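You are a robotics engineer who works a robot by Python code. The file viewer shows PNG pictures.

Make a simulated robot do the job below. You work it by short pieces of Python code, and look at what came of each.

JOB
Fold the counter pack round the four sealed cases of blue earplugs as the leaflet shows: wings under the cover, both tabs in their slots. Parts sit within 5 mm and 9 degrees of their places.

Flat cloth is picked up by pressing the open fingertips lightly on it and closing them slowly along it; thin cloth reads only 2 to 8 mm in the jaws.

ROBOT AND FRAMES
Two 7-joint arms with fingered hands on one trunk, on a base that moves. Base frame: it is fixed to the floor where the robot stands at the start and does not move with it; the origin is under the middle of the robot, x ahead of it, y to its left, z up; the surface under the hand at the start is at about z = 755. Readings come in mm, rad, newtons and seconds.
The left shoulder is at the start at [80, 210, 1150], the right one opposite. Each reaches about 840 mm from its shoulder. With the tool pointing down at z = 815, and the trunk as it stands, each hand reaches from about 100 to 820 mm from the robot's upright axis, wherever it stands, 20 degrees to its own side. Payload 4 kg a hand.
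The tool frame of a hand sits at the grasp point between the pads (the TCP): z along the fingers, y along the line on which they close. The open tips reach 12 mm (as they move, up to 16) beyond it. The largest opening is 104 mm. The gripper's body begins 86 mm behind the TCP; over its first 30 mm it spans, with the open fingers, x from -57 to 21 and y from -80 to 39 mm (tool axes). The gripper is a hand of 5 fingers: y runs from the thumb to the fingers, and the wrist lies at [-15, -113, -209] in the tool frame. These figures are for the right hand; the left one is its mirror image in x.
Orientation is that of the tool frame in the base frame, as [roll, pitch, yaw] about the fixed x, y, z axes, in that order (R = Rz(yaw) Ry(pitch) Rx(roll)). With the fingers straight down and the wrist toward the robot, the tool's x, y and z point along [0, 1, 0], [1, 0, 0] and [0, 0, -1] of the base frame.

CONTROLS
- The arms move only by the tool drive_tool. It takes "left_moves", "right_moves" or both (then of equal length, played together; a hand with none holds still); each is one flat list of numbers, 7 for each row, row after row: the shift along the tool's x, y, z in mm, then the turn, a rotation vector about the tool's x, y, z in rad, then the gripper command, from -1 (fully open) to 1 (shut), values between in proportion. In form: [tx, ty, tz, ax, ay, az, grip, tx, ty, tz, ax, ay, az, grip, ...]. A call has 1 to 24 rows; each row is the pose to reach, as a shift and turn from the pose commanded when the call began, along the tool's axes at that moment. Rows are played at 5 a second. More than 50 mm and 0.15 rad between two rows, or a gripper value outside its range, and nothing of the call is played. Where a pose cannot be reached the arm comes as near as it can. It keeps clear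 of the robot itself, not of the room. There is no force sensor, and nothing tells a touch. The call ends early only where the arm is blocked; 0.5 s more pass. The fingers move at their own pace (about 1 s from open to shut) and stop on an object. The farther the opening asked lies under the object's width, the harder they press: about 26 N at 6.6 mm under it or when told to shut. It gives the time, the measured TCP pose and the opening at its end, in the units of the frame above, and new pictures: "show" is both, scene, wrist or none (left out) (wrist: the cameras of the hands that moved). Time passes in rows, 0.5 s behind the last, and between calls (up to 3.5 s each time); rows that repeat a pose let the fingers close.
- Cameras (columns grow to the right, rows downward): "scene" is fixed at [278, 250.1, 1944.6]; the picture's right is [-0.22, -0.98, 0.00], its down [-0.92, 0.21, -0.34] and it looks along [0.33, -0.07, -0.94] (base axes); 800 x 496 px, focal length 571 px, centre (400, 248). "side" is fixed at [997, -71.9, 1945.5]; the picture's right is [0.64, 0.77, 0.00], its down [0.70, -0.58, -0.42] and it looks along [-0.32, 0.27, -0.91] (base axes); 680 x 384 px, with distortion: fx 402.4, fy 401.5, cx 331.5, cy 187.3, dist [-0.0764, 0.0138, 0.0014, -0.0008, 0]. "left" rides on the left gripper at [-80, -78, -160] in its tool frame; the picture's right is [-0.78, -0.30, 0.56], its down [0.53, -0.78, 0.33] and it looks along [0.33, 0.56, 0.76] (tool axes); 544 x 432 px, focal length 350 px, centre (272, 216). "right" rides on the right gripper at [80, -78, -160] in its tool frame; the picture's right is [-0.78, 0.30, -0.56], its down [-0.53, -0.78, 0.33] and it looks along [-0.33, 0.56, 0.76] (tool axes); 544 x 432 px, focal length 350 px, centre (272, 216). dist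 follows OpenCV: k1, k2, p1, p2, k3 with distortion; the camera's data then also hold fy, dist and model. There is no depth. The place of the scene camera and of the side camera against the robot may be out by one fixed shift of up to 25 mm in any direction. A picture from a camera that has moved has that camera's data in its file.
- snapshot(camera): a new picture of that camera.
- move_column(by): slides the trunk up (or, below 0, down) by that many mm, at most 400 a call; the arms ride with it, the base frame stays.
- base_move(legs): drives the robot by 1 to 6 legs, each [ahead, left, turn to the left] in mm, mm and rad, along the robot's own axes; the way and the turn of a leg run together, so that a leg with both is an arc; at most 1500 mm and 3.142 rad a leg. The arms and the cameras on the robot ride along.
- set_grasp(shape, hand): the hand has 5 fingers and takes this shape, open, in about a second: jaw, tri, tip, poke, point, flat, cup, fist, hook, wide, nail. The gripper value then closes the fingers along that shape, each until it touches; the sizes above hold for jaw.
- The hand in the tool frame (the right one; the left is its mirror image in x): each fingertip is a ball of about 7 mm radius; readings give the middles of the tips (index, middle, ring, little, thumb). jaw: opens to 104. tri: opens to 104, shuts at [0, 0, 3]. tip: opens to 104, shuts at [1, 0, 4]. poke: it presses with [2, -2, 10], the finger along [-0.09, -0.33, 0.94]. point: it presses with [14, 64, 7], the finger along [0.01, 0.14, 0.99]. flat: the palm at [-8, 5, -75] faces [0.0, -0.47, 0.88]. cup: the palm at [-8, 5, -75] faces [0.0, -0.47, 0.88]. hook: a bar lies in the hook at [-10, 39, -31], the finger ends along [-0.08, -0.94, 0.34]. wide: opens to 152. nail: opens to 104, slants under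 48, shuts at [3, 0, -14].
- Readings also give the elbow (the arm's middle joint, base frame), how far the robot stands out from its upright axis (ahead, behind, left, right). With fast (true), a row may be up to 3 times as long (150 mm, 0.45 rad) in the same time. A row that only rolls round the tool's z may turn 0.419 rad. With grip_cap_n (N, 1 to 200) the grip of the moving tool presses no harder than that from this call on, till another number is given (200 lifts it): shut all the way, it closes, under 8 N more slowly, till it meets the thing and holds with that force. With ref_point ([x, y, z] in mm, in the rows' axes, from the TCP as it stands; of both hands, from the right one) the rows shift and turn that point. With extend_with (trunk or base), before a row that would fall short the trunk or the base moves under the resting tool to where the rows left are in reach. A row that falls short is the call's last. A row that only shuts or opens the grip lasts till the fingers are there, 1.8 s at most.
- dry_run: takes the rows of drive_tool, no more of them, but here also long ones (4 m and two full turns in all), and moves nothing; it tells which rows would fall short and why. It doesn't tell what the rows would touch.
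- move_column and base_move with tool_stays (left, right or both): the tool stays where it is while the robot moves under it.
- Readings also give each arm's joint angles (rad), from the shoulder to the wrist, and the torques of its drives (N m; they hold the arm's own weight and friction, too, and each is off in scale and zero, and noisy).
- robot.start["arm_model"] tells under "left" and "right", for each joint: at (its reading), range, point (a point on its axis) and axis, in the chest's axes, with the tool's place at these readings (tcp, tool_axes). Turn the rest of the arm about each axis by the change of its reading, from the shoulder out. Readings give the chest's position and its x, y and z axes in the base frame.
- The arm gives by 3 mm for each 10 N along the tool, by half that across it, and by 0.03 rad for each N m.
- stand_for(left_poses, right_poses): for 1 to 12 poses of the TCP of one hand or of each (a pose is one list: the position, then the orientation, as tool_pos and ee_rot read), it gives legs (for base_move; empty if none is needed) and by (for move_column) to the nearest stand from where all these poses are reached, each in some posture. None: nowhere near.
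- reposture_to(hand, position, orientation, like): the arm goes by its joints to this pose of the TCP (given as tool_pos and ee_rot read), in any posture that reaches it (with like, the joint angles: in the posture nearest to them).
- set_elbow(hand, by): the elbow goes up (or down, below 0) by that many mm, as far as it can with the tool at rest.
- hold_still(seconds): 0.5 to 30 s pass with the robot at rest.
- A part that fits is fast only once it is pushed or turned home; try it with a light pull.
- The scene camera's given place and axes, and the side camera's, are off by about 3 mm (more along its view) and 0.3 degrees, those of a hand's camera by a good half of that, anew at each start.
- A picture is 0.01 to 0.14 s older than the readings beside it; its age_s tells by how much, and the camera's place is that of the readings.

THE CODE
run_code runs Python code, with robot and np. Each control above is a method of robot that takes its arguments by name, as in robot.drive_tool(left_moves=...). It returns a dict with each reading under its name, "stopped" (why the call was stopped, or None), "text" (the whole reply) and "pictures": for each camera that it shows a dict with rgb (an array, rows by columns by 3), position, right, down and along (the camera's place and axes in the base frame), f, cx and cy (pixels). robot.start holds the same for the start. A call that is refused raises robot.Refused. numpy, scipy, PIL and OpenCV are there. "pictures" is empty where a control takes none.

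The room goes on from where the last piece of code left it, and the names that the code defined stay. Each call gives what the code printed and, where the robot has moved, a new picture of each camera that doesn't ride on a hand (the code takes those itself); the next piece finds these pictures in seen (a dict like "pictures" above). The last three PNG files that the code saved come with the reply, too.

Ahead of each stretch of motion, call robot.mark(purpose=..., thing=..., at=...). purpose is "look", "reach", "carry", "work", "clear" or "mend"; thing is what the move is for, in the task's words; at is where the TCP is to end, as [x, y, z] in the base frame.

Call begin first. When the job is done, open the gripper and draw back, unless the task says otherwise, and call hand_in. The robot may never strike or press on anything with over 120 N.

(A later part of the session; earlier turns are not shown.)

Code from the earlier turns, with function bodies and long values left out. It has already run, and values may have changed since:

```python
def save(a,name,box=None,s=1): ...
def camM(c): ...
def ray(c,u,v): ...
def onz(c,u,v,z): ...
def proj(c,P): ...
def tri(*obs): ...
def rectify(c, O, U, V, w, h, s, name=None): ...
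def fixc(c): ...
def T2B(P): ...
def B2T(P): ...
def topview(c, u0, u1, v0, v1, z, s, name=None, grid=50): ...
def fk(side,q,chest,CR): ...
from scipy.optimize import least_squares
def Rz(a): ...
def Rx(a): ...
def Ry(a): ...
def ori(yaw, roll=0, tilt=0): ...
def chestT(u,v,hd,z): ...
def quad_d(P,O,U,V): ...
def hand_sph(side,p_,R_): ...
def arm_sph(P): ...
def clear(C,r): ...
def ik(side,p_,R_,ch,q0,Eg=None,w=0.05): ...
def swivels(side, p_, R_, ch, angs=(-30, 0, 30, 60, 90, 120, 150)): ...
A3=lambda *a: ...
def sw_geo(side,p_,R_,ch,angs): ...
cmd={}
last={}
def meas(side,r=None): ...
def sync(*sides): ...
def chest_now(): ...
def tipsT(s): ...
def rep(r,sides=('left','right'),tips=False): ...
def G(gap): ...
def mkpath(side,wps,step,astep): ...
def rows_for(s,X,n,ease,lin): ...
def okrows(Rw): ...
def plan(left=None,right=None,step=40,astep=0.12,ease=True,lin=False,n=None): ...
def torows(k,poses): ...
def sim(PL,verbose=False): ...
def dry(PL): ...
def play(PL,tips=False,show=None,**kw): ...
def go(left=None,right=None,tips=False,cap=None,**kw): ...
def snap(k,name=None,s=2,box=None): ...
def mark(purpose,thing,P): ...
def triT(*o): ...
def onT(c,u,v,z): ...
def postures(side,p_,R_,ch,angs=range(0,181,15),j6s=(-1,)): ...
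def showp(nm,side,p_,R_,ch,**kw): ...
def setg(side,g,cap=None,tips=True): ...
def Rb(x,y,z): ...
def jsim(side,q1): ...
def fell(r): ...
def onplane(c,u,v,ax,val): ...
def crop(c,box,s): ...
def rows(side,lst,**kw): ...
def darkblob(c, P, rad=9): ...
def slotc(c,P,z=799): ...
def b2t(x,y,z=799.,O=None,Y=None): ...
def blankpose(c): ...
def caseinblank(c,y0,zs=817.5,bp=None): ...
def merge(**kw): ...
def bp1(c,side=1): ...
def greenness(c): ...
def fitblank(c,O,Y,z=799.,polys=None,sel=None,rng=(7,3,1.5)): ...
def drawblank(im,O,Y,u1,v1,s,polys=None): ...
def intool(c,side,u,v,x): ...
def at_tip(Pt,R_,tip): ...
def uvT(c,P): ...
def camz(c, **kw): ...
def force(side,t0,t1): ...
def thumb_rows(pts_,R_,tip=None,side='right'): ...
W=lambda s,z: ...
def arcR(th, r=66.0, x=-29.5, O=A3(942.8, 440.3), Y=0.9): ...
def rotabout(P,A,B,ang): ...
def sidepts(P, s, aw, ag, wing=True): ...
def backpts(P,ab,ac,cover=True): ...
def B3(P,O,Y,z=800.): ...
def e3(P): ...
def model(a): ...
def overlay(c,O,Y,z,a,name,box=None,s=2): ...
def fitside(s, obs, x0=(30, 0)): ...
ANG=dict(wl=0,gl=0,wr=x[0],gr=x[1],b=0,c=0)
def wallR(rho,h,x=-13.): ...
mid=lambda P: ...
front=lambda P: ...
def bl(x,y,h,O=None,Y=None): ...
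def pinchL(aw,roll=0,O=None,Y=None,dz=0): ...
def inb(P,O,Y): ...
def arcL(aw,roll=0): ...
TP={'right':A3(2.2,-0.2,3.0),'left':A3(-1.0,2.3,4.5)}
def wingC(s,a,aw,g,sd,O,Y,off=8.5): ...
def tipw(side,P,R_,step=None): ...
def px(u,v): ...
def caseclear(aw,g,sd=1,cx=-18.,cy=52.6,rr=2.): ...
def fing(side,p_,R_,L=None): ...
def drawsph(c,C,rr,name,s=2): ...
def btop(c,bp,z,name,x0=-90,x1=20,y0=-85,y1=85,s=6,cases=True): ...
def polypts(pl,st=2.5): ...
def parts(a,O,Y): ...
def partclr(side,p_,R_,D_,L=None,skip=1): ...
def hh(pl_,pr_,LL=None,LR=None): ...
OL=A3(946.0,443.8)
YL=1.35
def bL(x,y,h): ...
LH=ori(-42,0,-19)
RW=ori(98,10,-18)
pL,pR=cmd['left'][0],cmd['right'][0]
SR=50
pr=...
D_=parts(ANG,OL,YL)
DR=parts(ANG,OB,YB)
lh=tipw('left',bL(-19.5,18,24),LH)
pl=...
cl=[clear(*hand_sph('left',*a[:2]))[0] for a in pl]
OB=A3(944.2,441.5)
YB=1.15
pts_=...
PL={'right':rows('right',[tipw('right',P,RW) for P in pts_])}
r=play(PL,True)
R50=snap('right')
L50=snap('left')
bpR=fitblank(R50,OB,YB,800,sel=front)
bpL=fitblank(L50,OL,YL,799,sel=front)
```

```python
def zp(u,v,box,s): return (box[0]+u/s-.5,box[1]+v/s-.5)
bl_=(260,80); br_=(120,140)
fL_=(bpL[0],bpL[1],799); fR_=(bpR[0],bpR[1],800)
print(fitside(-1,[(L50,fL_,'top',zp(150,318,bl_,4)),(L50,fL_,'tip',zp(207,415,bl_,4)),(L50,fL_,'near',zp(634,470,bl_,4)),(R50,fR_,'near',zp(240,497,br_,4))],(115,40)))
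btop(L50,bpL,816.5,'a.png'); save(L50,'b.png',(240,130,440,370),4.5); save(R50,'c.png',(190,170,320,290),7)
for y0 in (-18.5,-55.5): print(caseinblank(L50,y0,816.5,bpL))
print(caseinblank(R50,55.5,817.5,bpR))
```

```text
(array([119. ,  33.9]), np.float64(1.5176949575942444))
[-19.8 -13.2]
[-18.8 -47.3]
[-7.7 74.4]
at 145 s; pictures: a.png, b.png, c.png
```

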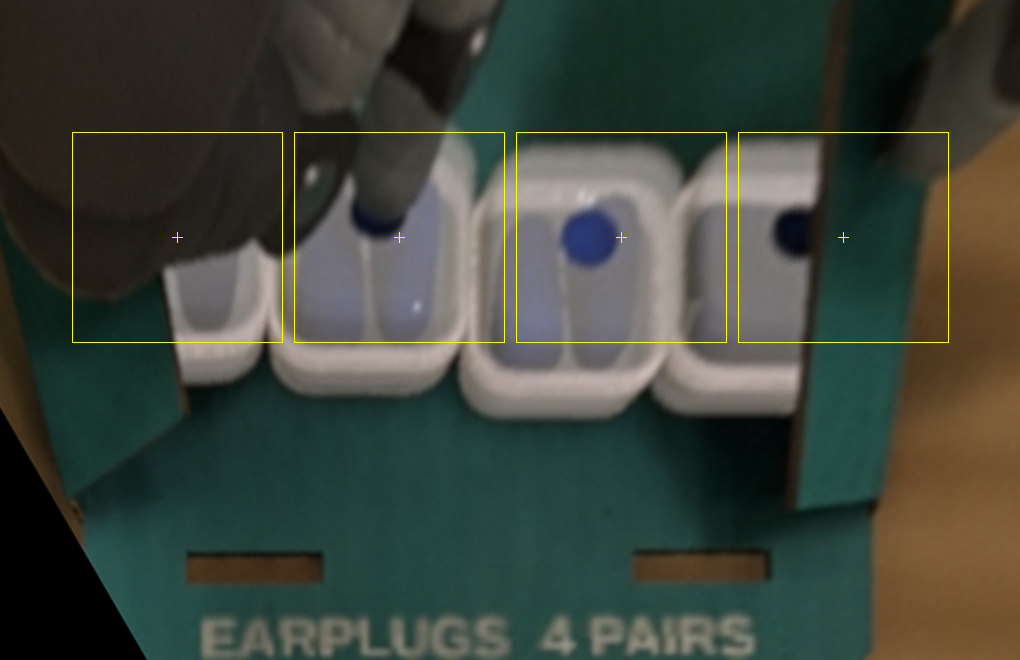

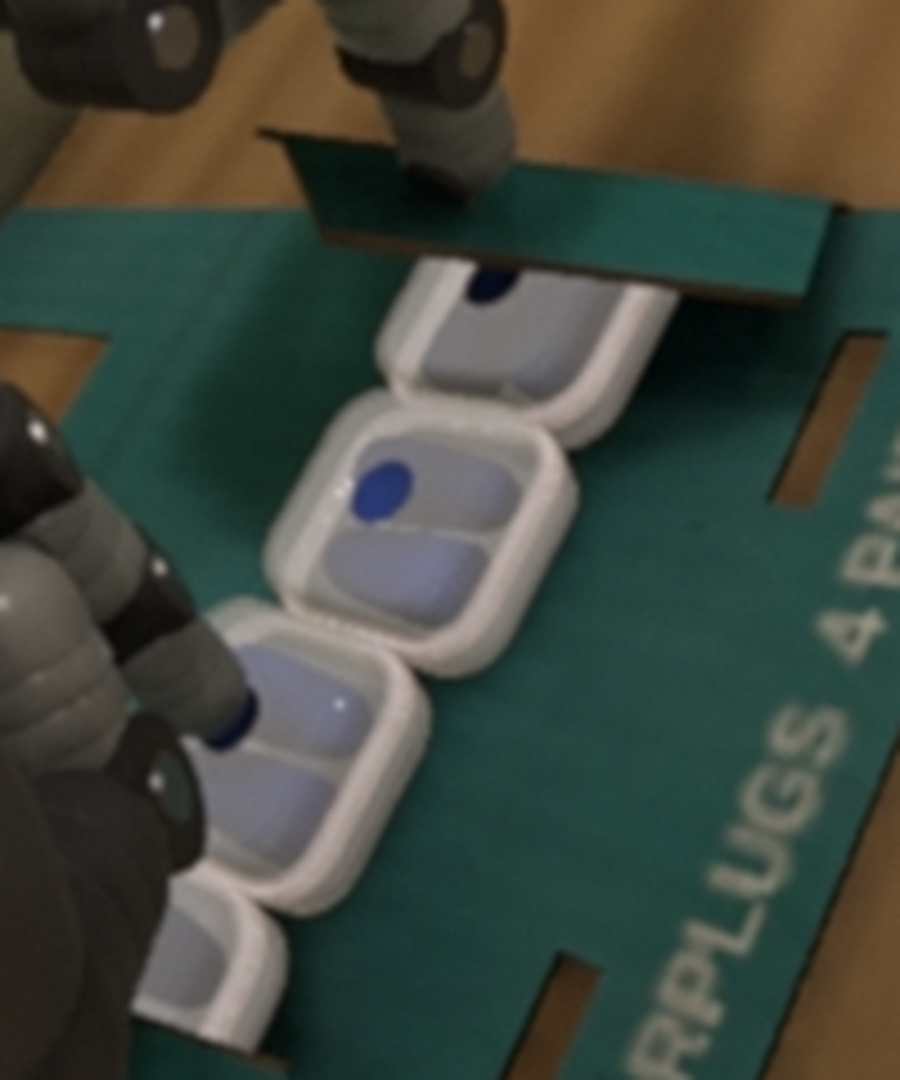

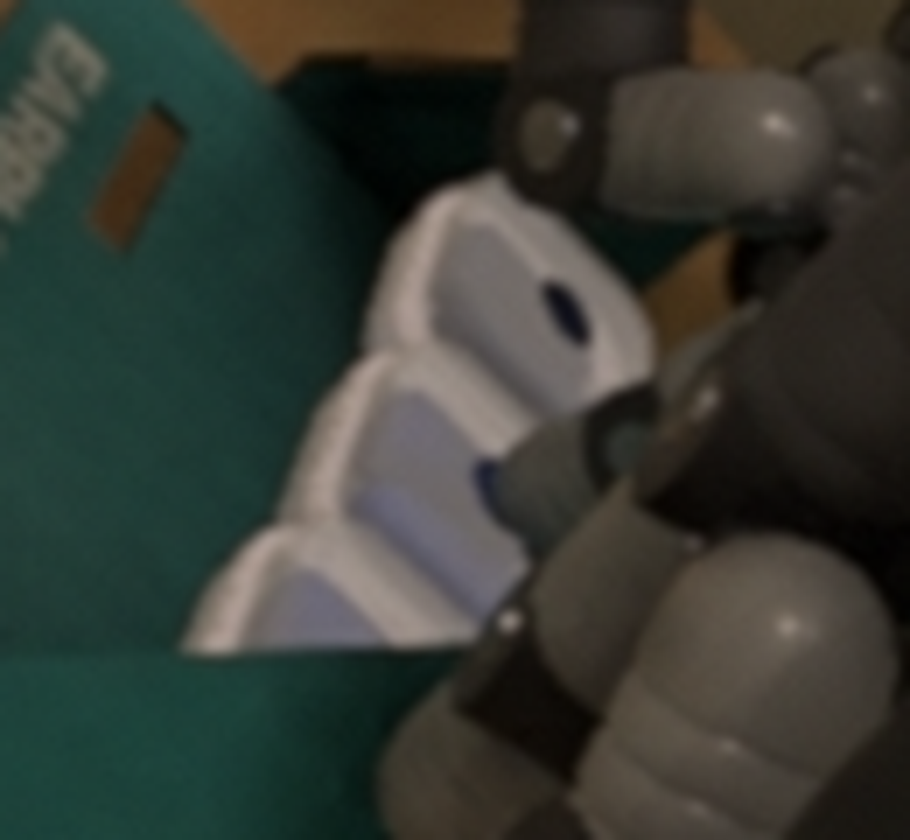

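```python
OB=A3(945.0,441.6)
tr=tipsT('right')[0]
ss=least_squares(lambda x:wingC(x[0],x[1],119,34,-1,OB,YB,x[2])-tr,[50,20,9]).x; print(ss)
c0_=wingC(ss[0],ss[1],119,34,-1,OB,YB,ss[2]); P0_=cmd['right'][0]
ds=[wingC(ss[0],ss[1]-da,aw,g,-1,OB,YB,ss[2])-c0_ for aw,g,da in ((113,50,1),(107,66,2),(101,80,3))]; print(ds)
mark('work','right wing of the pack',P0_+ds[-1])
r=play({'right':rows('right',[(P0_+d,) for d in ds])},True); rep(r,('left',),True)
R51=snap('right'); L51=snap('left')
bpR=fitblank(R51,OB,YB,800,sel=front); bpL=fitblank(L51,OL,YL,799,sel=front); print(bpR,bpL)
ANG.update(wr=101,gr=80)
overlay(R51,bpR[0],bpR[1],800,ANG,'a.png',(120,140,370,340),4); overlay(L51,bpL[0],bpL[1],799,ANG,'b.png',(260,80,510,330),4)
```

```text
[48.6 16.  11.7]
[array([ 0.9, -1.1, -0.2]), array([ 2.5, -2.7, -0.6]), array([ 4.4, -5.3, -0.8])]
["right joints allow a turn about the tool's z of: [0.698, -4.189]"]
t 146.5 chest [ 527.8  247.1 1450.1] hd 28.2
right [920.7 389.2 850. ] dev [-1.6  1.4  0.6] [-0.1 -0.3  0. ] gap 0.0 elbow [ 799.8    0.2 1184.8] clr (47, 'K', 9) (72, 'K', 8) q [1.13, 0.47, -1.97, 1.02, 2.12, -0.43, -2.09]
   tips tool [[1.3, 5.3, 3.9], [-9.4, -4.6, -47.3], [-25.0, -6.6, -56.5], [-37.6, -7.7, -61.8], [5.7, -3.1, -40.8]] 
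   tips T [[919.2, 395.4, 847.8], [924.2, 370.4, 894.5], [938.5, 366.8, 905.1], [950.3, 365.2, 911.9], [910.0, 372.6, 886.3]]
t 146.5 chest [ 527.8  247.1 1450.1] hd 28.2
left [931.3 465.  827. ] dev [4.6 1.4 3.7] [-0.3 -0.3 -0.1] gap 0.0 elbow [ 591.6  485.4 1164. ] clr (59, 'wallL', 13) (57, 'wallL', 0) q [-0.25, 0.38, 0.34, 0.5, 1.13, -0.94, -2.06]
   tips tool [[-1.6, 0.4, 2.7], [9.3, -2.7, -47.3], [25.7, -7.3, -54.7], [38.1, -8.0, -61.1], [-6.0, -3.2, -41.6]] 
   tips T [[931.2, 462.9, 824.6], [924.0, 484.1, 870.7], [930.0, 500.9, 876.1], [936.2, 511.9, 881.9], [914.8, 471.8, 865.2]]
(array([943.3, 442.8]), 1.21, (137, 0.16)) (array([948.5, 443. ]), 1.09, (123, 0.19))
at 146 s; pictures: scene, side, a.png, b.png
```

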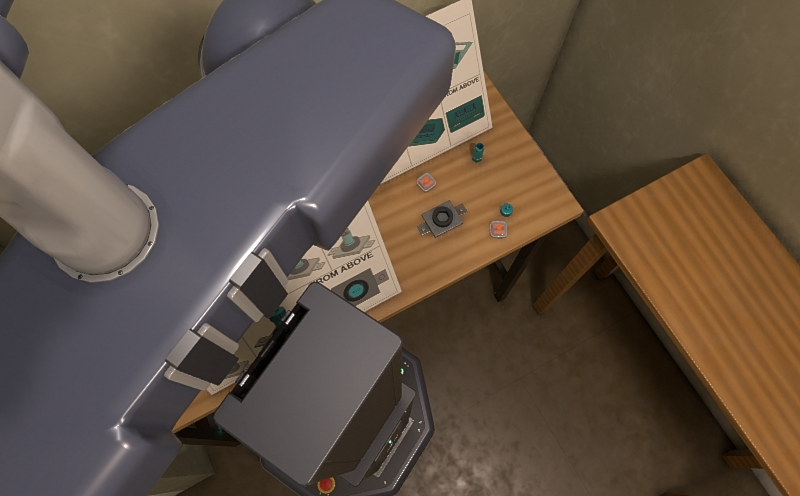

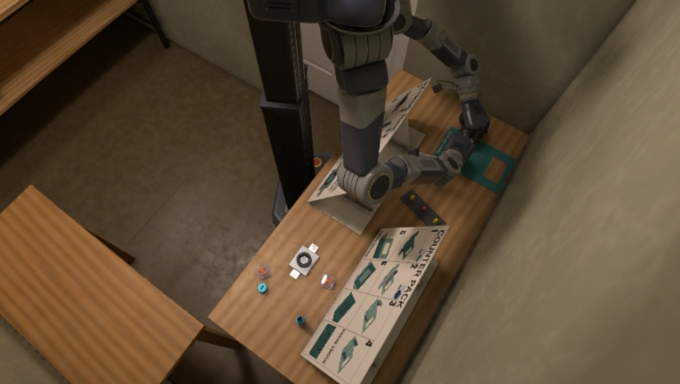

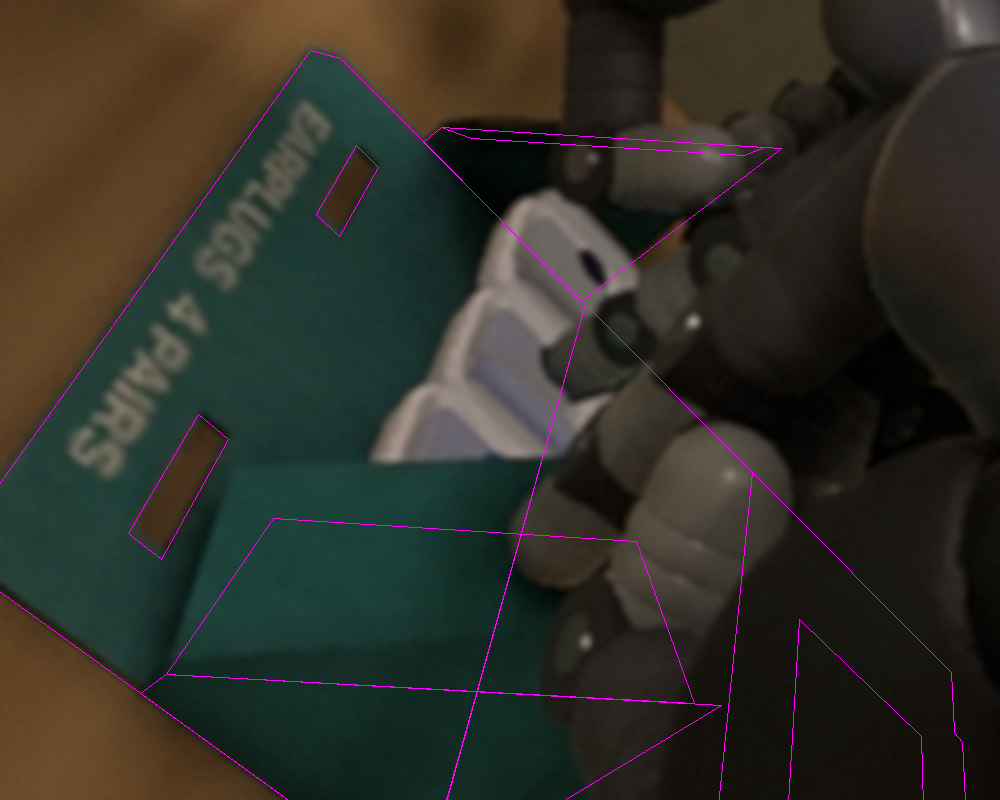

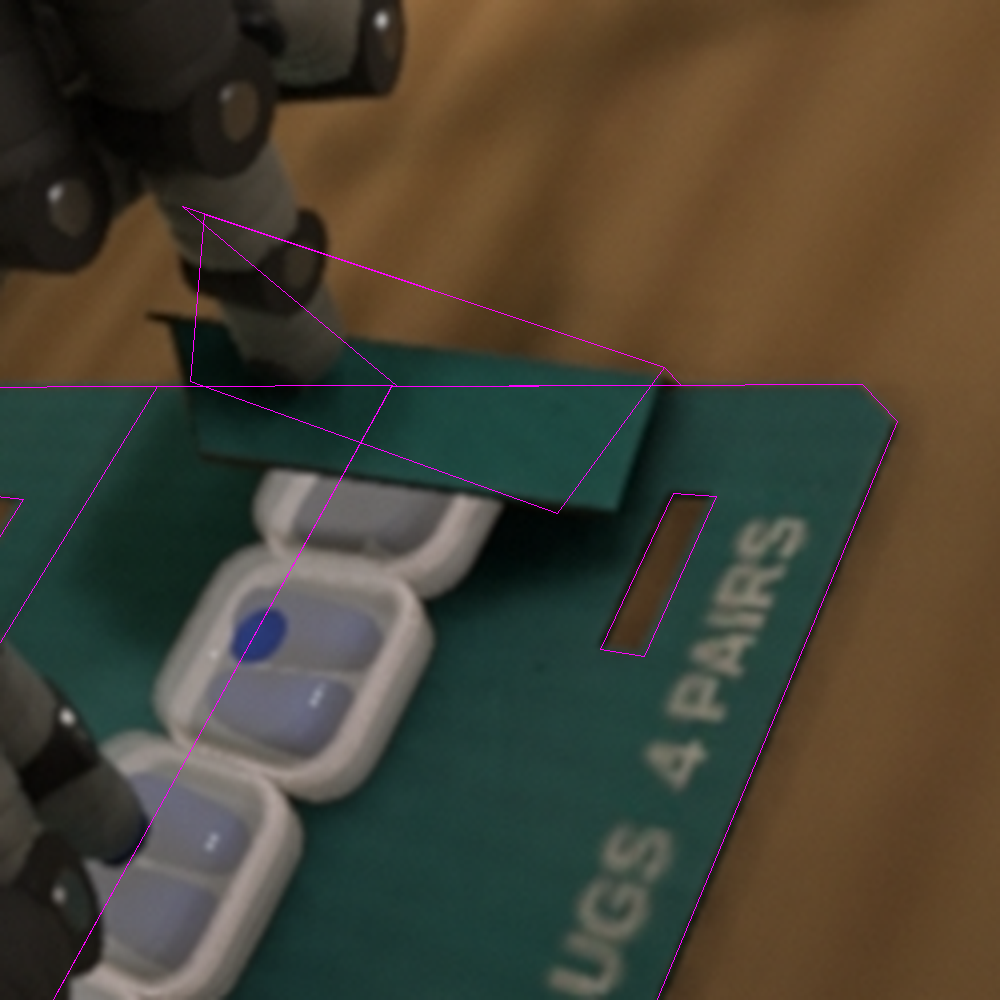

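```python
fL_=(bpL[0],bpL[1],799); fR_=(bpR[0],bpR[1],800)
x_=fitside(-1,[(L51,fL_,'top',zp(149,316,bl_,4)),(L51,fL_,'tip',zp(203,458,bl_,4)),(L51,fL_,'near',zp(617,512,bl_,4)),(R51,fR_,'near',zp(233,466,br_,4))],(115,50)); print(x_)
OB=A3(944.5,442)
tr=tipsT('right')[0]; aw0,g0=x_[0]
ss=least_squares(lambda x:wingC(x[0],x[1],aw0,g0,-1,OB,YB,x[2])-tr,[50,20,9]).x; print(ss)
c0_=wingC(ss[0],ss[1],aw0,g0,-1,OB,YB,ss[2]); P0_=cmd['right'][0]
ds=[wingC(ss[0],ss[1]-da,aw,g,-1,OB,YB,ss[2])-c0_ for aw,g,da in ((111,68,.5),(103,84,1))]; print(ds)
mark('work','right wing of the pack',P0_+ds[-1])
r=play({'right':rows('right',[(P0_+d,) for d in ds])},True); rep(r,('left',),True)
R52=snap('right'); L52=snap('left')
bpR=fitblank(R52,OB,YB,800,sel=front); bpL=fitblank(L52,OL,YL,799,sel=front); print(bpR,bpL)
ANG.update(wr=103,gr=84)
overlay(R52,bpR[0],bpR[1],800,ANG,'a.png',(120,140,370,340),4); overlay(L52,bpL[0],bpL[1],799,ANG,'b.png',(260,80,510,330),4)
```

```text
(array([118.9,  48.5]), np.float64(1.1855751215031205))
[55.1 11.9 10.5]
[array([ 1.3, -2.9,  0.6]), array([ 3.1, -7.2,  1.4])]
["right joints allow a turn about the tool's z of: [0.698, -4.189]"]
t 147.8 chest [ 529.4  247.4 1450.1] hd 28.2
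right [924.1 380.5 850.3] dev [-1.3 -0.2 -0.5] [0.2 0.1 0.1] gap 0.0 elbow [ 797.4   -6.8 1185.9] clr (49, 'K', 9) (76, 'K', 8) q [1.16, 0.48, -1.98, 1.02, 2.12, -0.46, -2.09]
   tips tool [[2.4, 1.3, 3.5], [-9.4, -4.6, -47.3], [-25.0, -6.6, -56.5], [-37.6, -7.7, -61.8], [5.7, -3.1, -40.8]] 
   tips T [[922.0, 382.7, 847.0], [927.9, 361.5, 894.7], [942.3, 357.9, 905.2], [954.1, 356.2, 911.9], [913.7, 363.7, 886.6]]
t 147.8 chest [ 529.4  247.4 1450.1] hd 28.2
left [931.6 464.7 827. ] dev [4.8 1.1 3.7] [-0.3 -0.3 -0.1] gap 0.0 elbow [ 591.6  485.4 1164. ] clr (58, 'wallL', 13) (57, 'wallL', 0) q [-0.25, 0.38, 0.34, 0.51, 1.13, -0.94, -2.06]
   tips tool [[-1.9, -0.1, 2.3], [9.3, -2.7, -47.3], [25.7, -7.3, -54.7], [38.1, -8.0, -61.1], [-6.0, -3.2, -41.6]] 
   tips T [[930.8, 462.8, 824.8], [924.3, 483.9, 870.7], [930.2, 500.6, 876.1], [936.5, 511.7, 881.9], [915.1, 471.6, 865.2]]
(array([944.6, 441.7]), 1.27, (137, 0.18)) (array([948.4, 443. ]), 1.09, (134, 0.18))
at 148 s; pictures: scene, side, a.png, b.png
```

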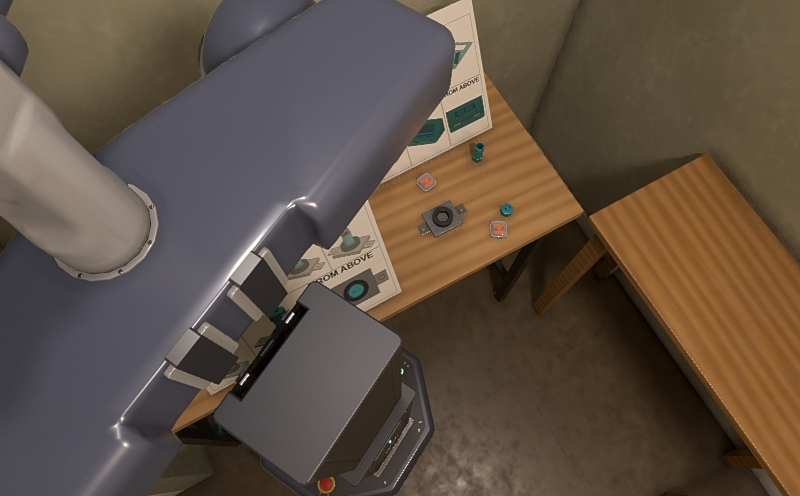

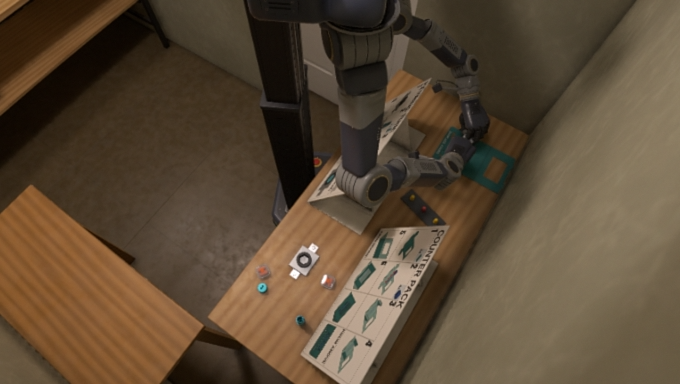

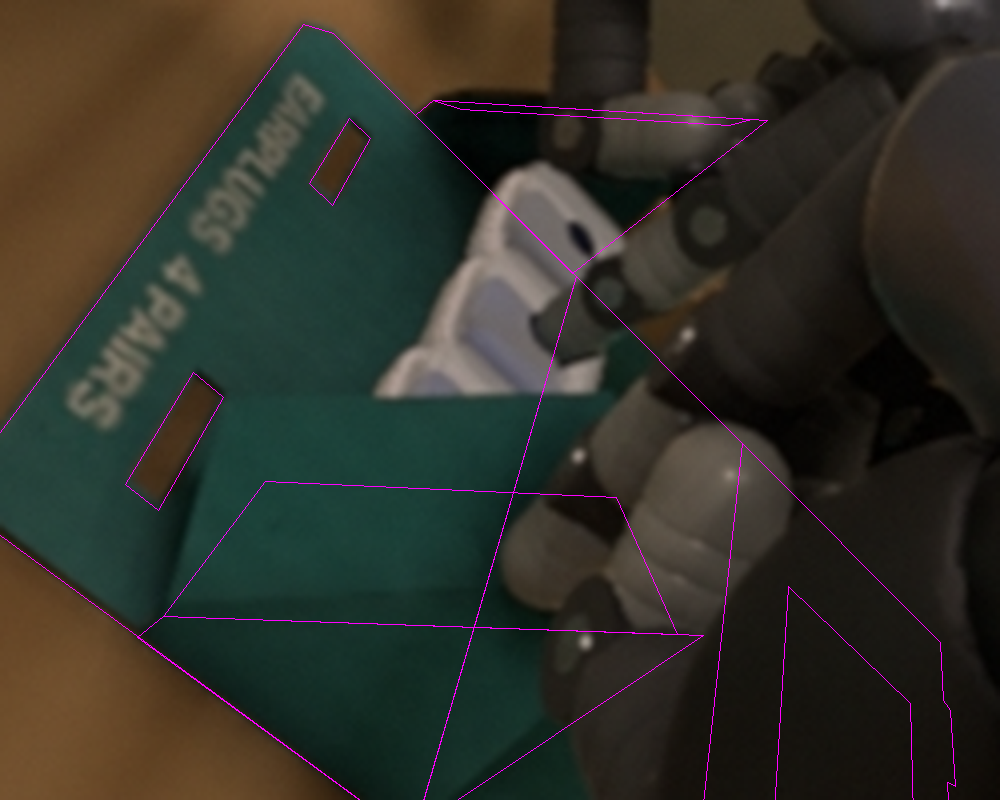

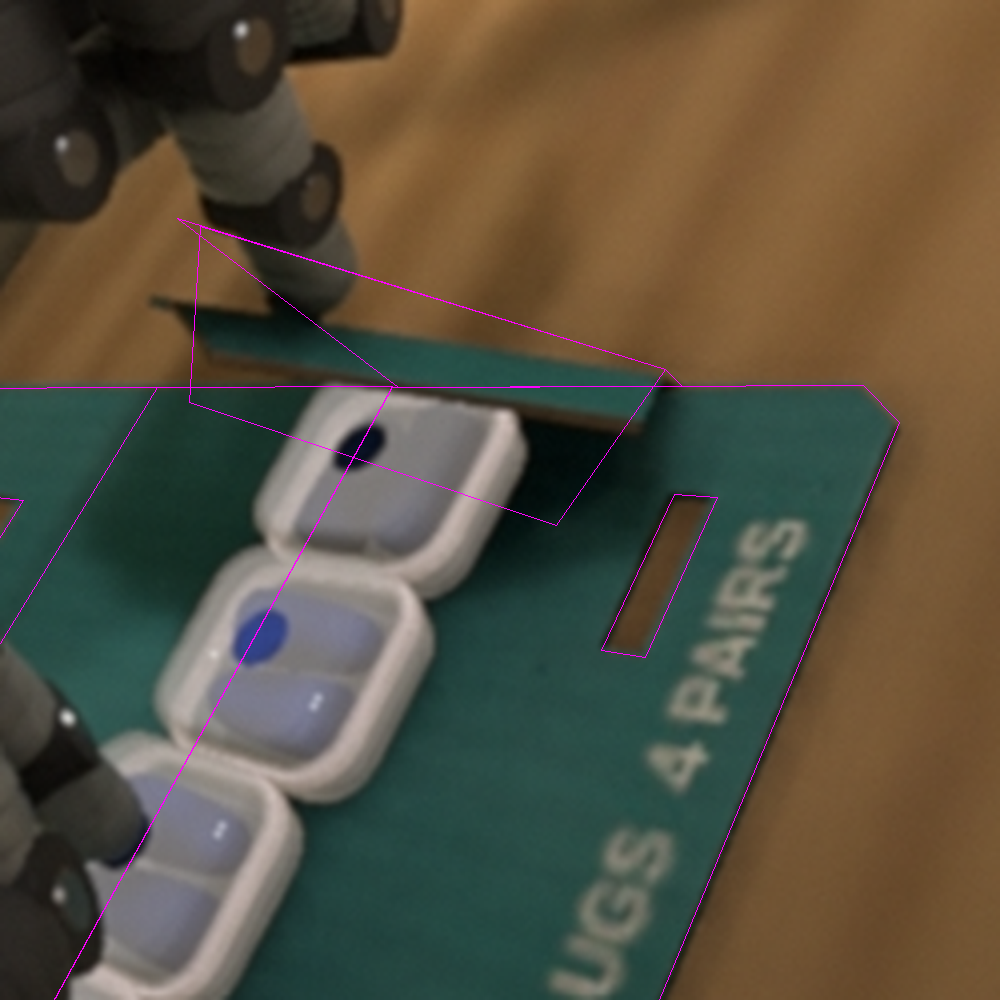

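```python
pR=cmd['right'][0]; pL=cmd['left'][0]
OB=A3(944.6,441.8); YB=1.2; OL=A3(948.3,443.0); YL=1.1
pre=wingC(33,25,90,22,-1,OB,YB,19)
pr=rows('right',[(pR+A3(-5,-12,5),),(pR+A3(-14,-22,8),),tipw('right',pre,RW)])
pl=rows('left',[(pL+A3(3,0,0),),(pL+A3(2,-2.5,0),),(pL+A3(1.2,-5,0),)])
PL=merge(right=(0,pr),left=(1,pl)); sim(PL); print([x[0] for x in pr])
mark('mend','row of cases',pl[-1][0])
r=play(PL,True)
R53=snap('right'); L53=snap('left')
bpR=fitblank(R53,OB,YB,800,sel=front); bpL=fitblank(L53,OL,YL,799,sel=front); print(bpR,bpL)
ANG.update(wr=90,gr=22)
overlay(R53,bpR[0],bpR[1],800,ANG,'a.png',(120,140,370,340),4); overlay(L53,bpL[0],bpL[1],799,ANG,'b.png',(260,80,510,330),4); btop(L53,bpL,816.5,'c.png')
for y0 in (-18.5,-55.5): print(caseinblank(L53,y0,816.5,bpL))
```

```text
sim right 4 rows arm (34, 'K', 10, 2) hand (50, 'K', 8, 2) err 0.0 elbow [ 781.1  -30.  1191.9] [1.39, 0.5, -2.2, 1.13, 2.13, -0.42, -2.12]
sim left 4 rows arm (61, 'wallL', 13, 0) hand (52, 'K', 8, 3) err 0.0 elbow [ 590.3  483.4 1164.1] [-0.27, 0.37, 0.34, 0.5, 1.14, -0.91, -2.06]
[array([920.4, 368.7, 855.8]), array([911.4, 358.7, 858.8]), array([896.7, 357.7, 853.4])]
["left joints allow a turn about the tool's z of: [0.349, -0.873]", "right joints allow a turn about the tool's z of: [0.524, -4.189]"]
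t 149.8 chest [ 529.8  247.  1450.6] hd 28.2
right [897.4 354.2 852.2] dev [ 0.7 -3.5 -1.2] [0.2 0.1 0.1] gap 0.0 elbow [ 778.5  -31.5 1189.3] clr (33, 'K', 10) (51, 'K', 8) q [1.4, 0.5, -2.21, 1.13, 2.14, -0.43, -2.14]
   tips tool [[2.4, 1.3, 3.5], [-9.4, -4.6, -47.3], [-25.0, -6.6, -56.5], [-37.6, -7.7, -61.8], [5.7, -3.1, -40.8]] 
   tips T [[895.3, 356.4, 848.9], [901.2, 335.2, 896.6], [915.6, 331.6, 907.1], [927.5, 329.9, 913.8], [887.0, 337.4, 888.5]]
left [932.9 459.1 827.2] dev [5.  0.6 3.9] [-0.3 -0.5 -0. ] gap 0.0 elbow [ 588.9  484.9 1166.2] clr (63, 'wallL', 13) (55, 'K', 8) q [-0.27, 0.38, 0.34, 0.51, 1.14, -0.93, -2.05]
   tips tool [[-1.9, -0.5, 3.0], [9.3, -2.7, -47.3], [25.7, -7.3, -54.7], [38.1, -8.0, -61.1], [-6.0, -3.2, -41.6]] 
   tips T [[932.1, 457.4, 824.2], [925.5, 478.3, 870.9], [931.4, 495.1, 876.3], [937.6, 506.1, 882.1], [916.3, 466.0, 865.3]]
(array([943.2, 441.1]), 1.14, (125, 0.13)) (array([948.7, 442.5]), 0.95, (136, 0.17))
[-19.7 -16.4]
[-18.5 -51.1]
at 150 s; pictures: scene, side, a.png, b.png, c.png
```

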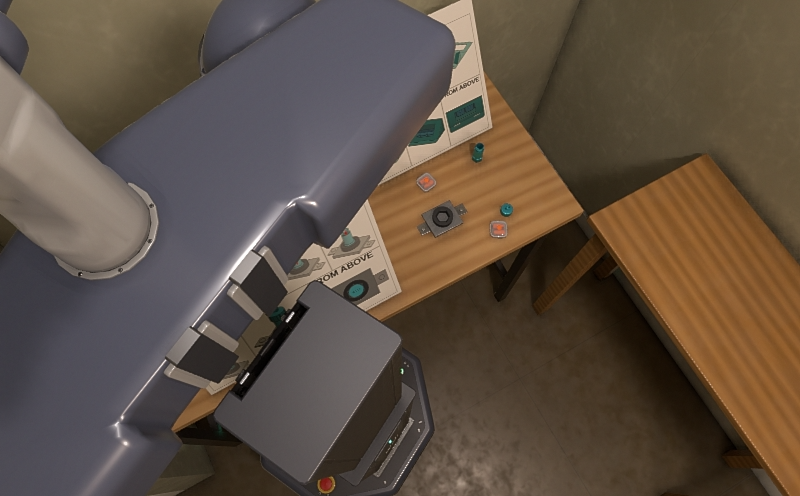

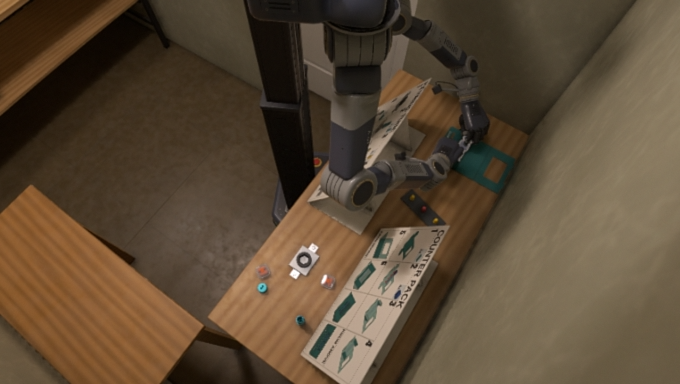

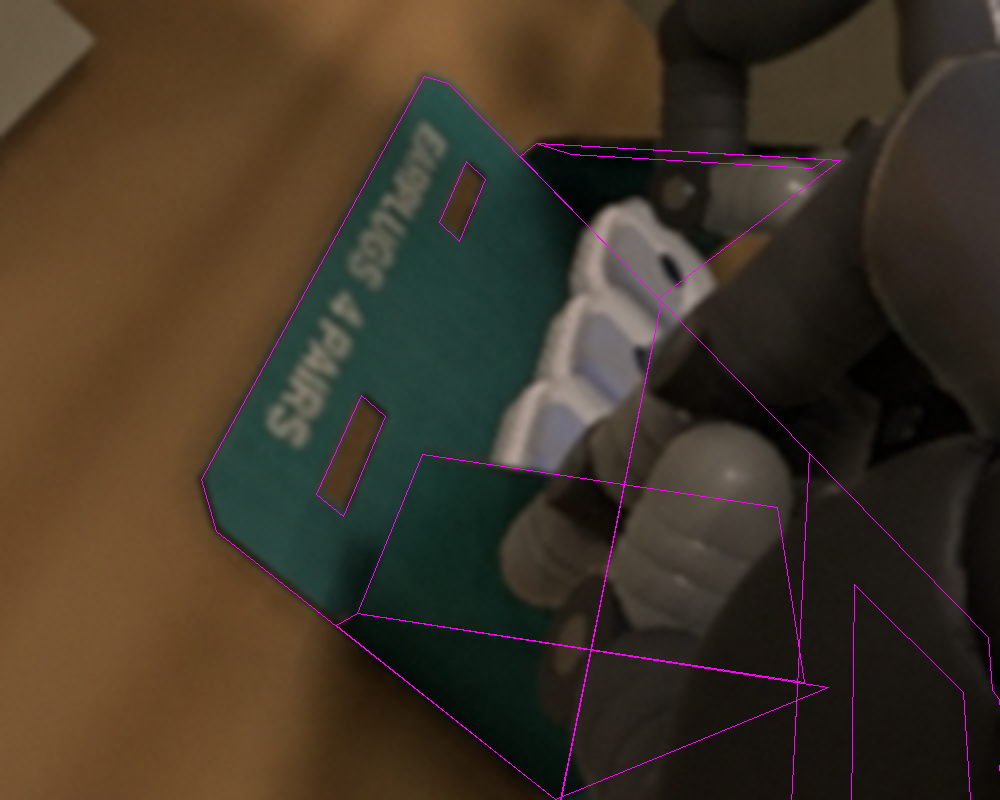

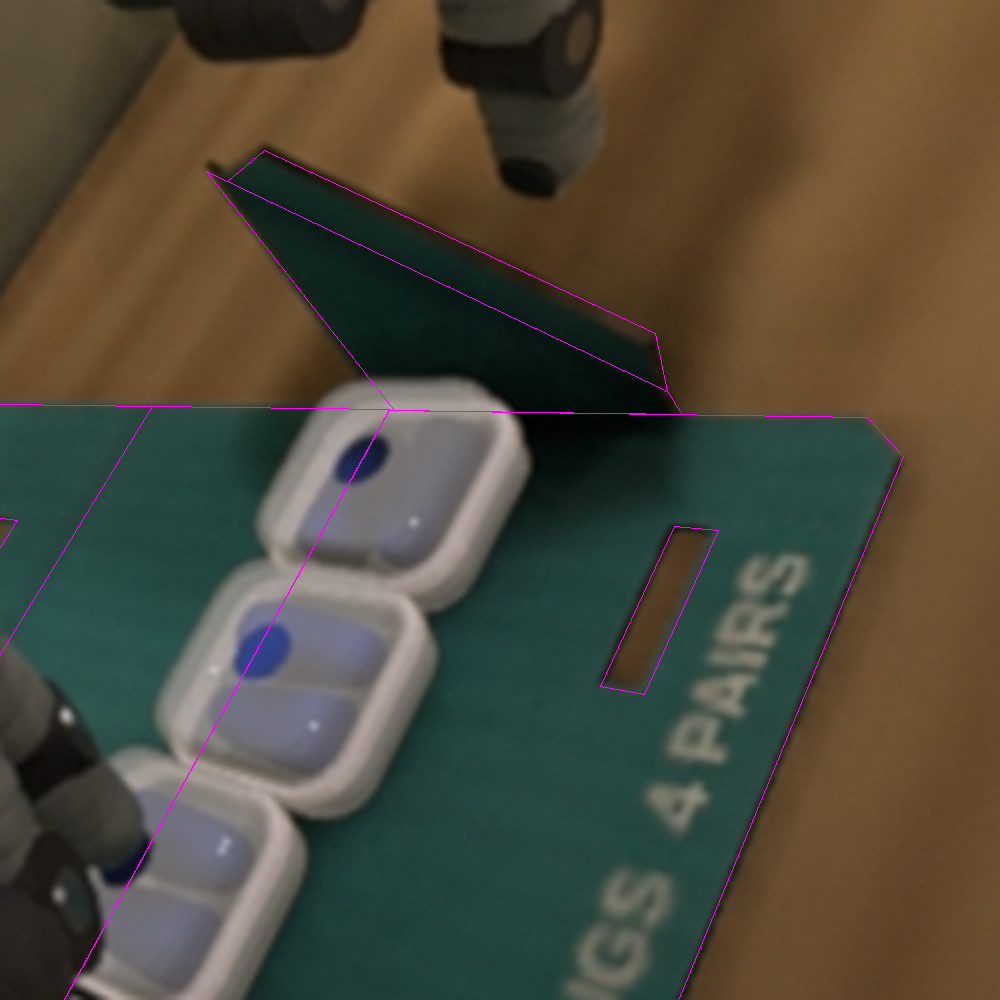

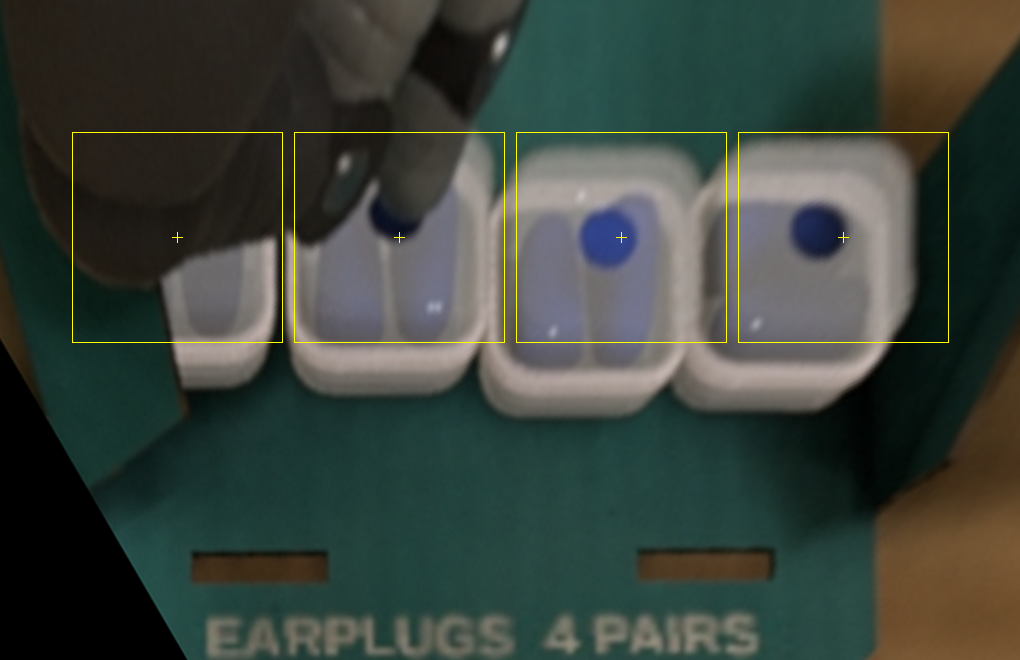

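```python
pL=cmd['left'][0]; OB=A3(943.8,441.5); TP['right']=A3(2.4,0.5,3.2)
pl=rows('left',[(pL+A3(-3,-2.2,0),),(pL+A3(-4,-2.8,-2.2),)])
S2=35
pr=rows('right',[tipw('right',wingC(S2,a,aw,g,-1,OB,YB,off),RW) for aw,g,a,off in ((90,22,27,14),(93,22,27,10.5),(102,25,27,10.5),(103,42,25,10.5),(103,60,23,10.5),(103,76,21,10.5))])
PL=merge(left=(0,pl),right=(1,pr)); sim(PL); print([x[0] for x in pr])
mark('work','right wing of the pack',pr[-1][0])
r=play(PL,True)
R54=snap('right'); L54=snap('left')
bpR=fitblank(R54,OB,YB,800,sel=front); bpL=fitblank(L54,OL,YL,799,sel=front); print(bpR,bpL)
ANG.update(wr=103,gr=76)
overlay(R54,bpR[0],bpR[1],800,ANG,'a.png',(120,140,370,340),4); overlay(L54,bpL[0],bpL[1],799,ANG,'b.png',(260,80,510,330),4); btop(L54,bpL,816.5,'c.png')
for y0 in (-18.5,): print(caseinblank(L54,y0,816.5,bpL))
```

```text
sim left 7 rows arm (68, 'wallL', 13, 0) hand (49, 'K', 8, 0) err 0.0 elbow [ 587.2  481.5 1163.5] [-0.28, 0.36, 0.34, 0.51, 1.15, -0.91, -2.07]
sim right 7 rows arm (33, 'K', 9, 6) hand (49, 'K', 8, 1) err 0.0 elbow [ 789.3    6.3 1179.5] [1.14, 0.42, -1.97, 0.99, 2.12, -0.43, -2.14]
[array([896.8, 361.7, 854.8]), array([897.6, 367.6, 853.8]), array([897.4, 376.9, 852.3]), array([899.6, 384.2, 848.3]), array([903.1, 389. , 843.6]), array([906.8, 391.3, 839.2])]
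["left joints allow a turn about the tool's z of: [0.524, -0.873]", "right joints allow a turn about the tool's z of: [0.524, -4.189]"]
t 151.7 chest [ 528.1  246.8 1450.6] hd 28.2
left [929.9 458.4 829.1] dev [6.  2.7 8. ] [-0.5 -0.3 -0.1] gap 0.0 elbow [ 589.   481.6 1160.7] clr (66, 'wallL', 13) (52, 'K', 8) q [-0.28, 0.37, 0.34, 0.53, 1.14, -0.92, -2.05]
   tips tool [[-3.5, -6.9, 0.0], [9.3, -2.7, -47.3], [25.7, -7.3, -54.7], [38.1, -8.0, -61.1], [-6.0, -3.2, -41.6]] 
   tips T [[922.8, 460.2, 826.8], [922.6, 477.7, 872.7], [928.5, 494.5, 878.1], [934.8, 505.6, 883.9], [913.4, 465.4, 867.2]]
right [903.9 389.7 840.3] dev [-2.9 -1.7  1.1] [0.2 0.1 0.1] gap 0.0 elbow [ 786.1    4.6 1178.4] clr (31, 'K', 9) (64, 'K', 8) q [1.17, 0.41, -1.98, 1.0, 2.1, -0.44, -2.13]
   tips tool [[2.4, 1.3, 3.5], [-9.4, -4.6, -47.3], [-25.0, -6.6, -56.5], [-37.6, -7.7, -61.8], [5.7, -3.1, -40.8]] 
   tips T [[901.8, 391.8, 837.0], [907.7, 370.6, 884.7], [922.1, 367.0, 895.2], [934.0, 365.3, 901.9], [893.5, 372.9, 876.6]]
(array([943.8, 440.4]), 1.14, (128, 0.19)) (array([948.2, 443.2]), 1.08, (121, 0.18))
[-19.9 -15. ]
at 152 s; pictures: scene, side, a.png, b.png, c.png
```

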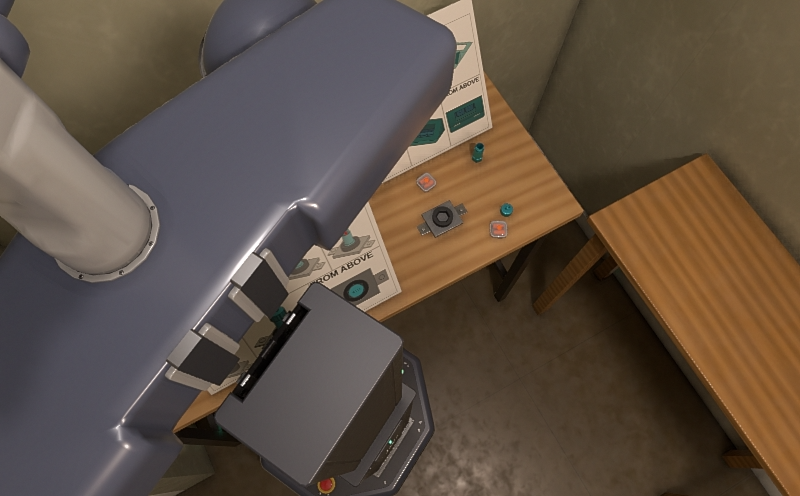

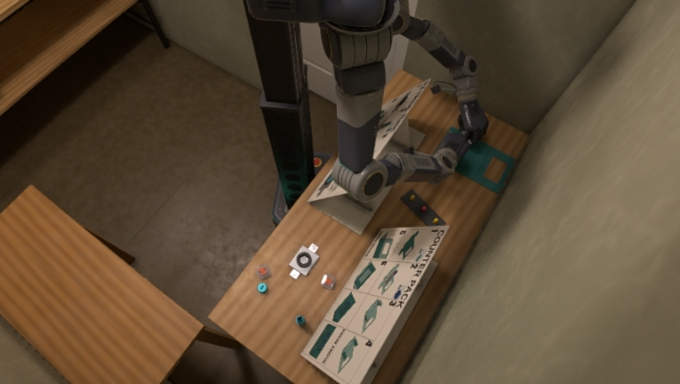

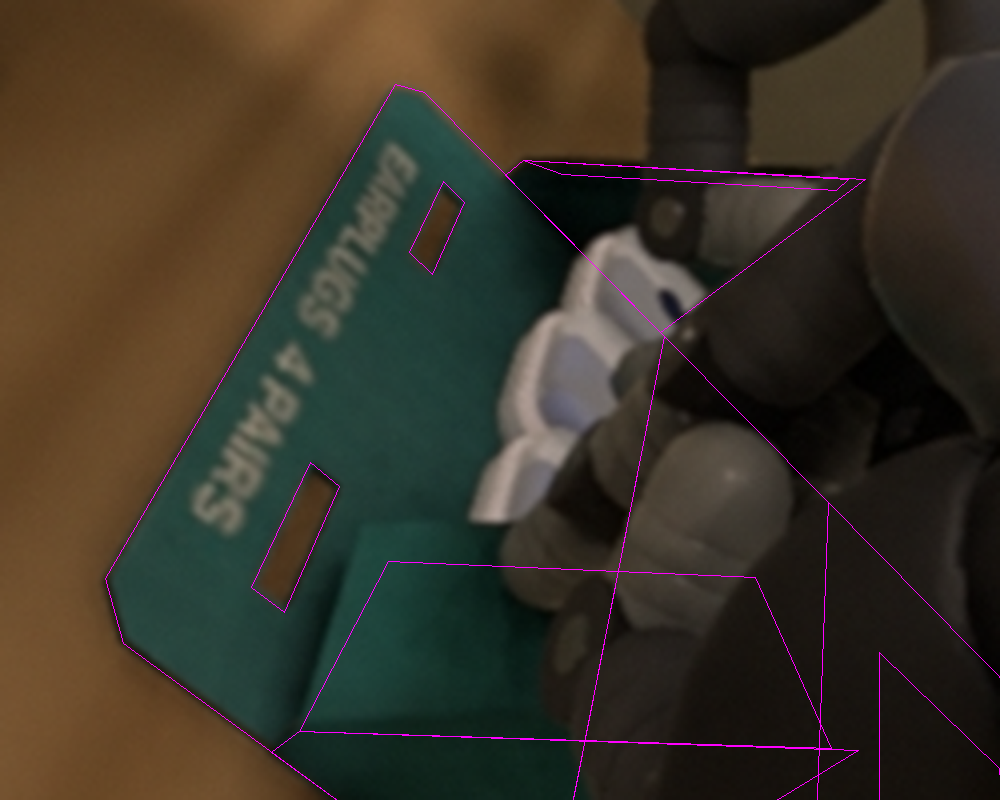

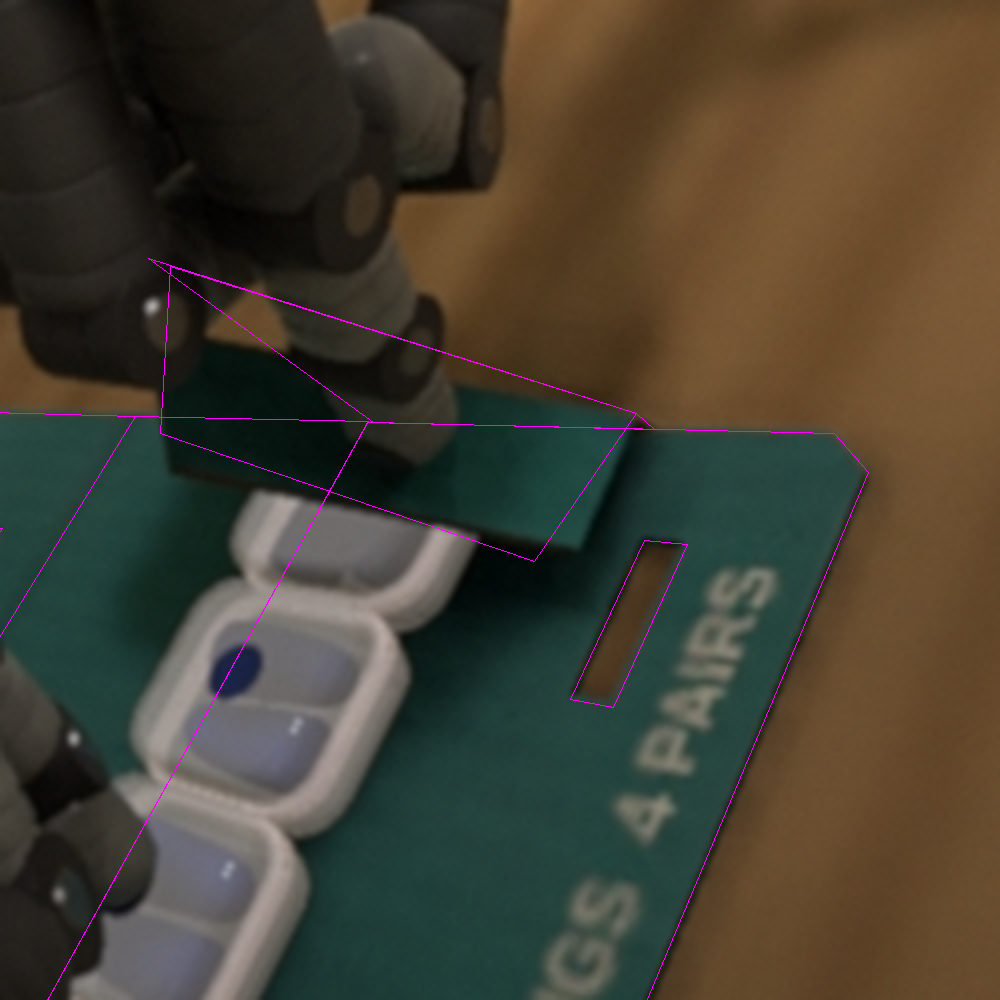

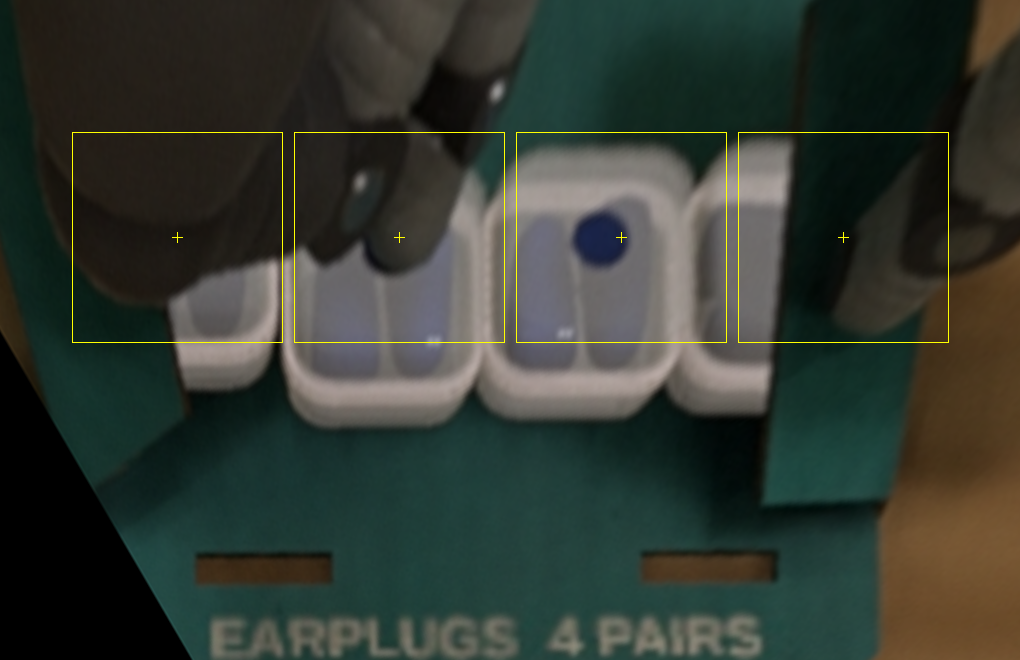

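```python
fL_=(bpL[0],bpL[1],799); fR_=(bpR[0],bpR[1],800)
x_=fitside(-1,[(L54,fL_,'tip',zp(171,474,bl_,4)),(L54,fL_,'near',zp(580,549,bl_,4)),(R54,fR_,'near',zp(364,522,br_,4))],(115,50)); print(x_)
tr=tipsT('right')[0]; aw0,g0=x_[0]
ss=least_squares(lambda x:wingC(x[0],x[1],aw0,g0,-1,bpR[0],YB,x[2])-tr,[40,20,9]).x; print(ss)
c0_=wingC(ss[0],ss[1],aw0,g0,-1,OB,YB,ss[2]); P0_=cmd['right'][0]
ds=[wingC(ss[0],ss[1]-da,aw,g,-1,OB,YB,ss[2])-c0_ for aw,g,da in ((aw0-1.5,71,1),(aw0-5,84,2))]; print(ds)
print([(g,caseclear(aw0-3,g,cx=-18.5,cy=50)) for g in (75,80,85,90)])
mark('work','right wing of the pack',P0_+ds[-1])
r=play({'right':rows('right',[(P0_+d,) for d in ds])},True); rep(r,('left',),True)
R55=snap('right'); L55=snap('left')
bpR=fitblank(R55,OB,YB,800,sel=front); bpL=fitblank(L55,OL,YL,799,sel=front); print(bpR,bpL)
ANG.update(wr=aw0-5,gr=84)
overlay(R55,bpR[0],bpR[1],800,ANG,'a.png',(120,140,370,340),4); overlay(L55,bpL[0],bpL[1],799,ANG,'b.png',(260,80,510,330),4); btop(L55,bpL,816.5,'c.png')
```

```text
(array([114.9,  49.8]), np.float64(0.4933382654160141))
[35.6 19.8  9.7]
[array([ 3.4,  3. , -4.8]), array([ 6.1,  2.1, -6.2])]
[(75, (3.9, 5.1)), (80, (1.4, 3.3)), (85, (-1.0, 1.6)), (90, (-2.8, -0.1))]
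["right joints allow a turn about the tool's z of: [0.524, -4.189]"]
t 152.3 chest [ 528.4  246.8 1450.2] hd 28.2
right [909.9 391.8 833.8] dev [-3.  -1.6  0.8] [0.2 0.1 0.1] gap 0.0 elbow [ 789.4   11.4 1174.3] clr (32, 'K', 9) (72, 'K', 8) q [1.09, 0.41, -1.91, 0.94, 2.14, -0.46, -2.17]
   tips tool [[1.6, 0.0, 3.1], [-9.4, -4.6, -47.3], [-25.0, -6.6, -56.5], [-37.6, -7.7, -61.8], [5.7, -3.1, -40.8]] 
   tips T [[908.7, 392.7, 830.6], [913.7, 372.8, 878.2], [928.1, 369.2, 888.7], [940.0, 367.5, 895.4], [899.5, 375.0, 870.1]]
t 152.3 chest [ 528.4  246.8 1450.2] hd 28.2
left [930.2 458.4 829. ] dev [6.3 2.7 7.9] [-0.5 -0.3 -0.1] gap 0.0 elbow [ 589.   481.6 1160.7] clr (66, 'wallL', 13) (52, 'K', 8) q [-0.28, 0.37, 0.34, 0.53, 1.14, -0.93, -2.04]
   tips tool [[-3.5, -6.9, 0.0], [9.3, -2.7, -47.3], [25.7, -7.3, -54.7], [38.1, -8.0, -61.1], [-6.0, -3.2, -41.6]] 
   tips T [[923.1, 460.2, 826.7], [922.9, 477.7, 872.6], [928.9, 494.5, 878.0], [935.1, 505.6, 883.8], [913.7, 465.4, 867.1]]
(array([944.2, 443.2]), 1.18, (118, 0.17)) (array([948.1, 443.3]), 1.09, (104, 0.16))
at 152 s; pictures: scene, side, a.png, b.png, c.png
```

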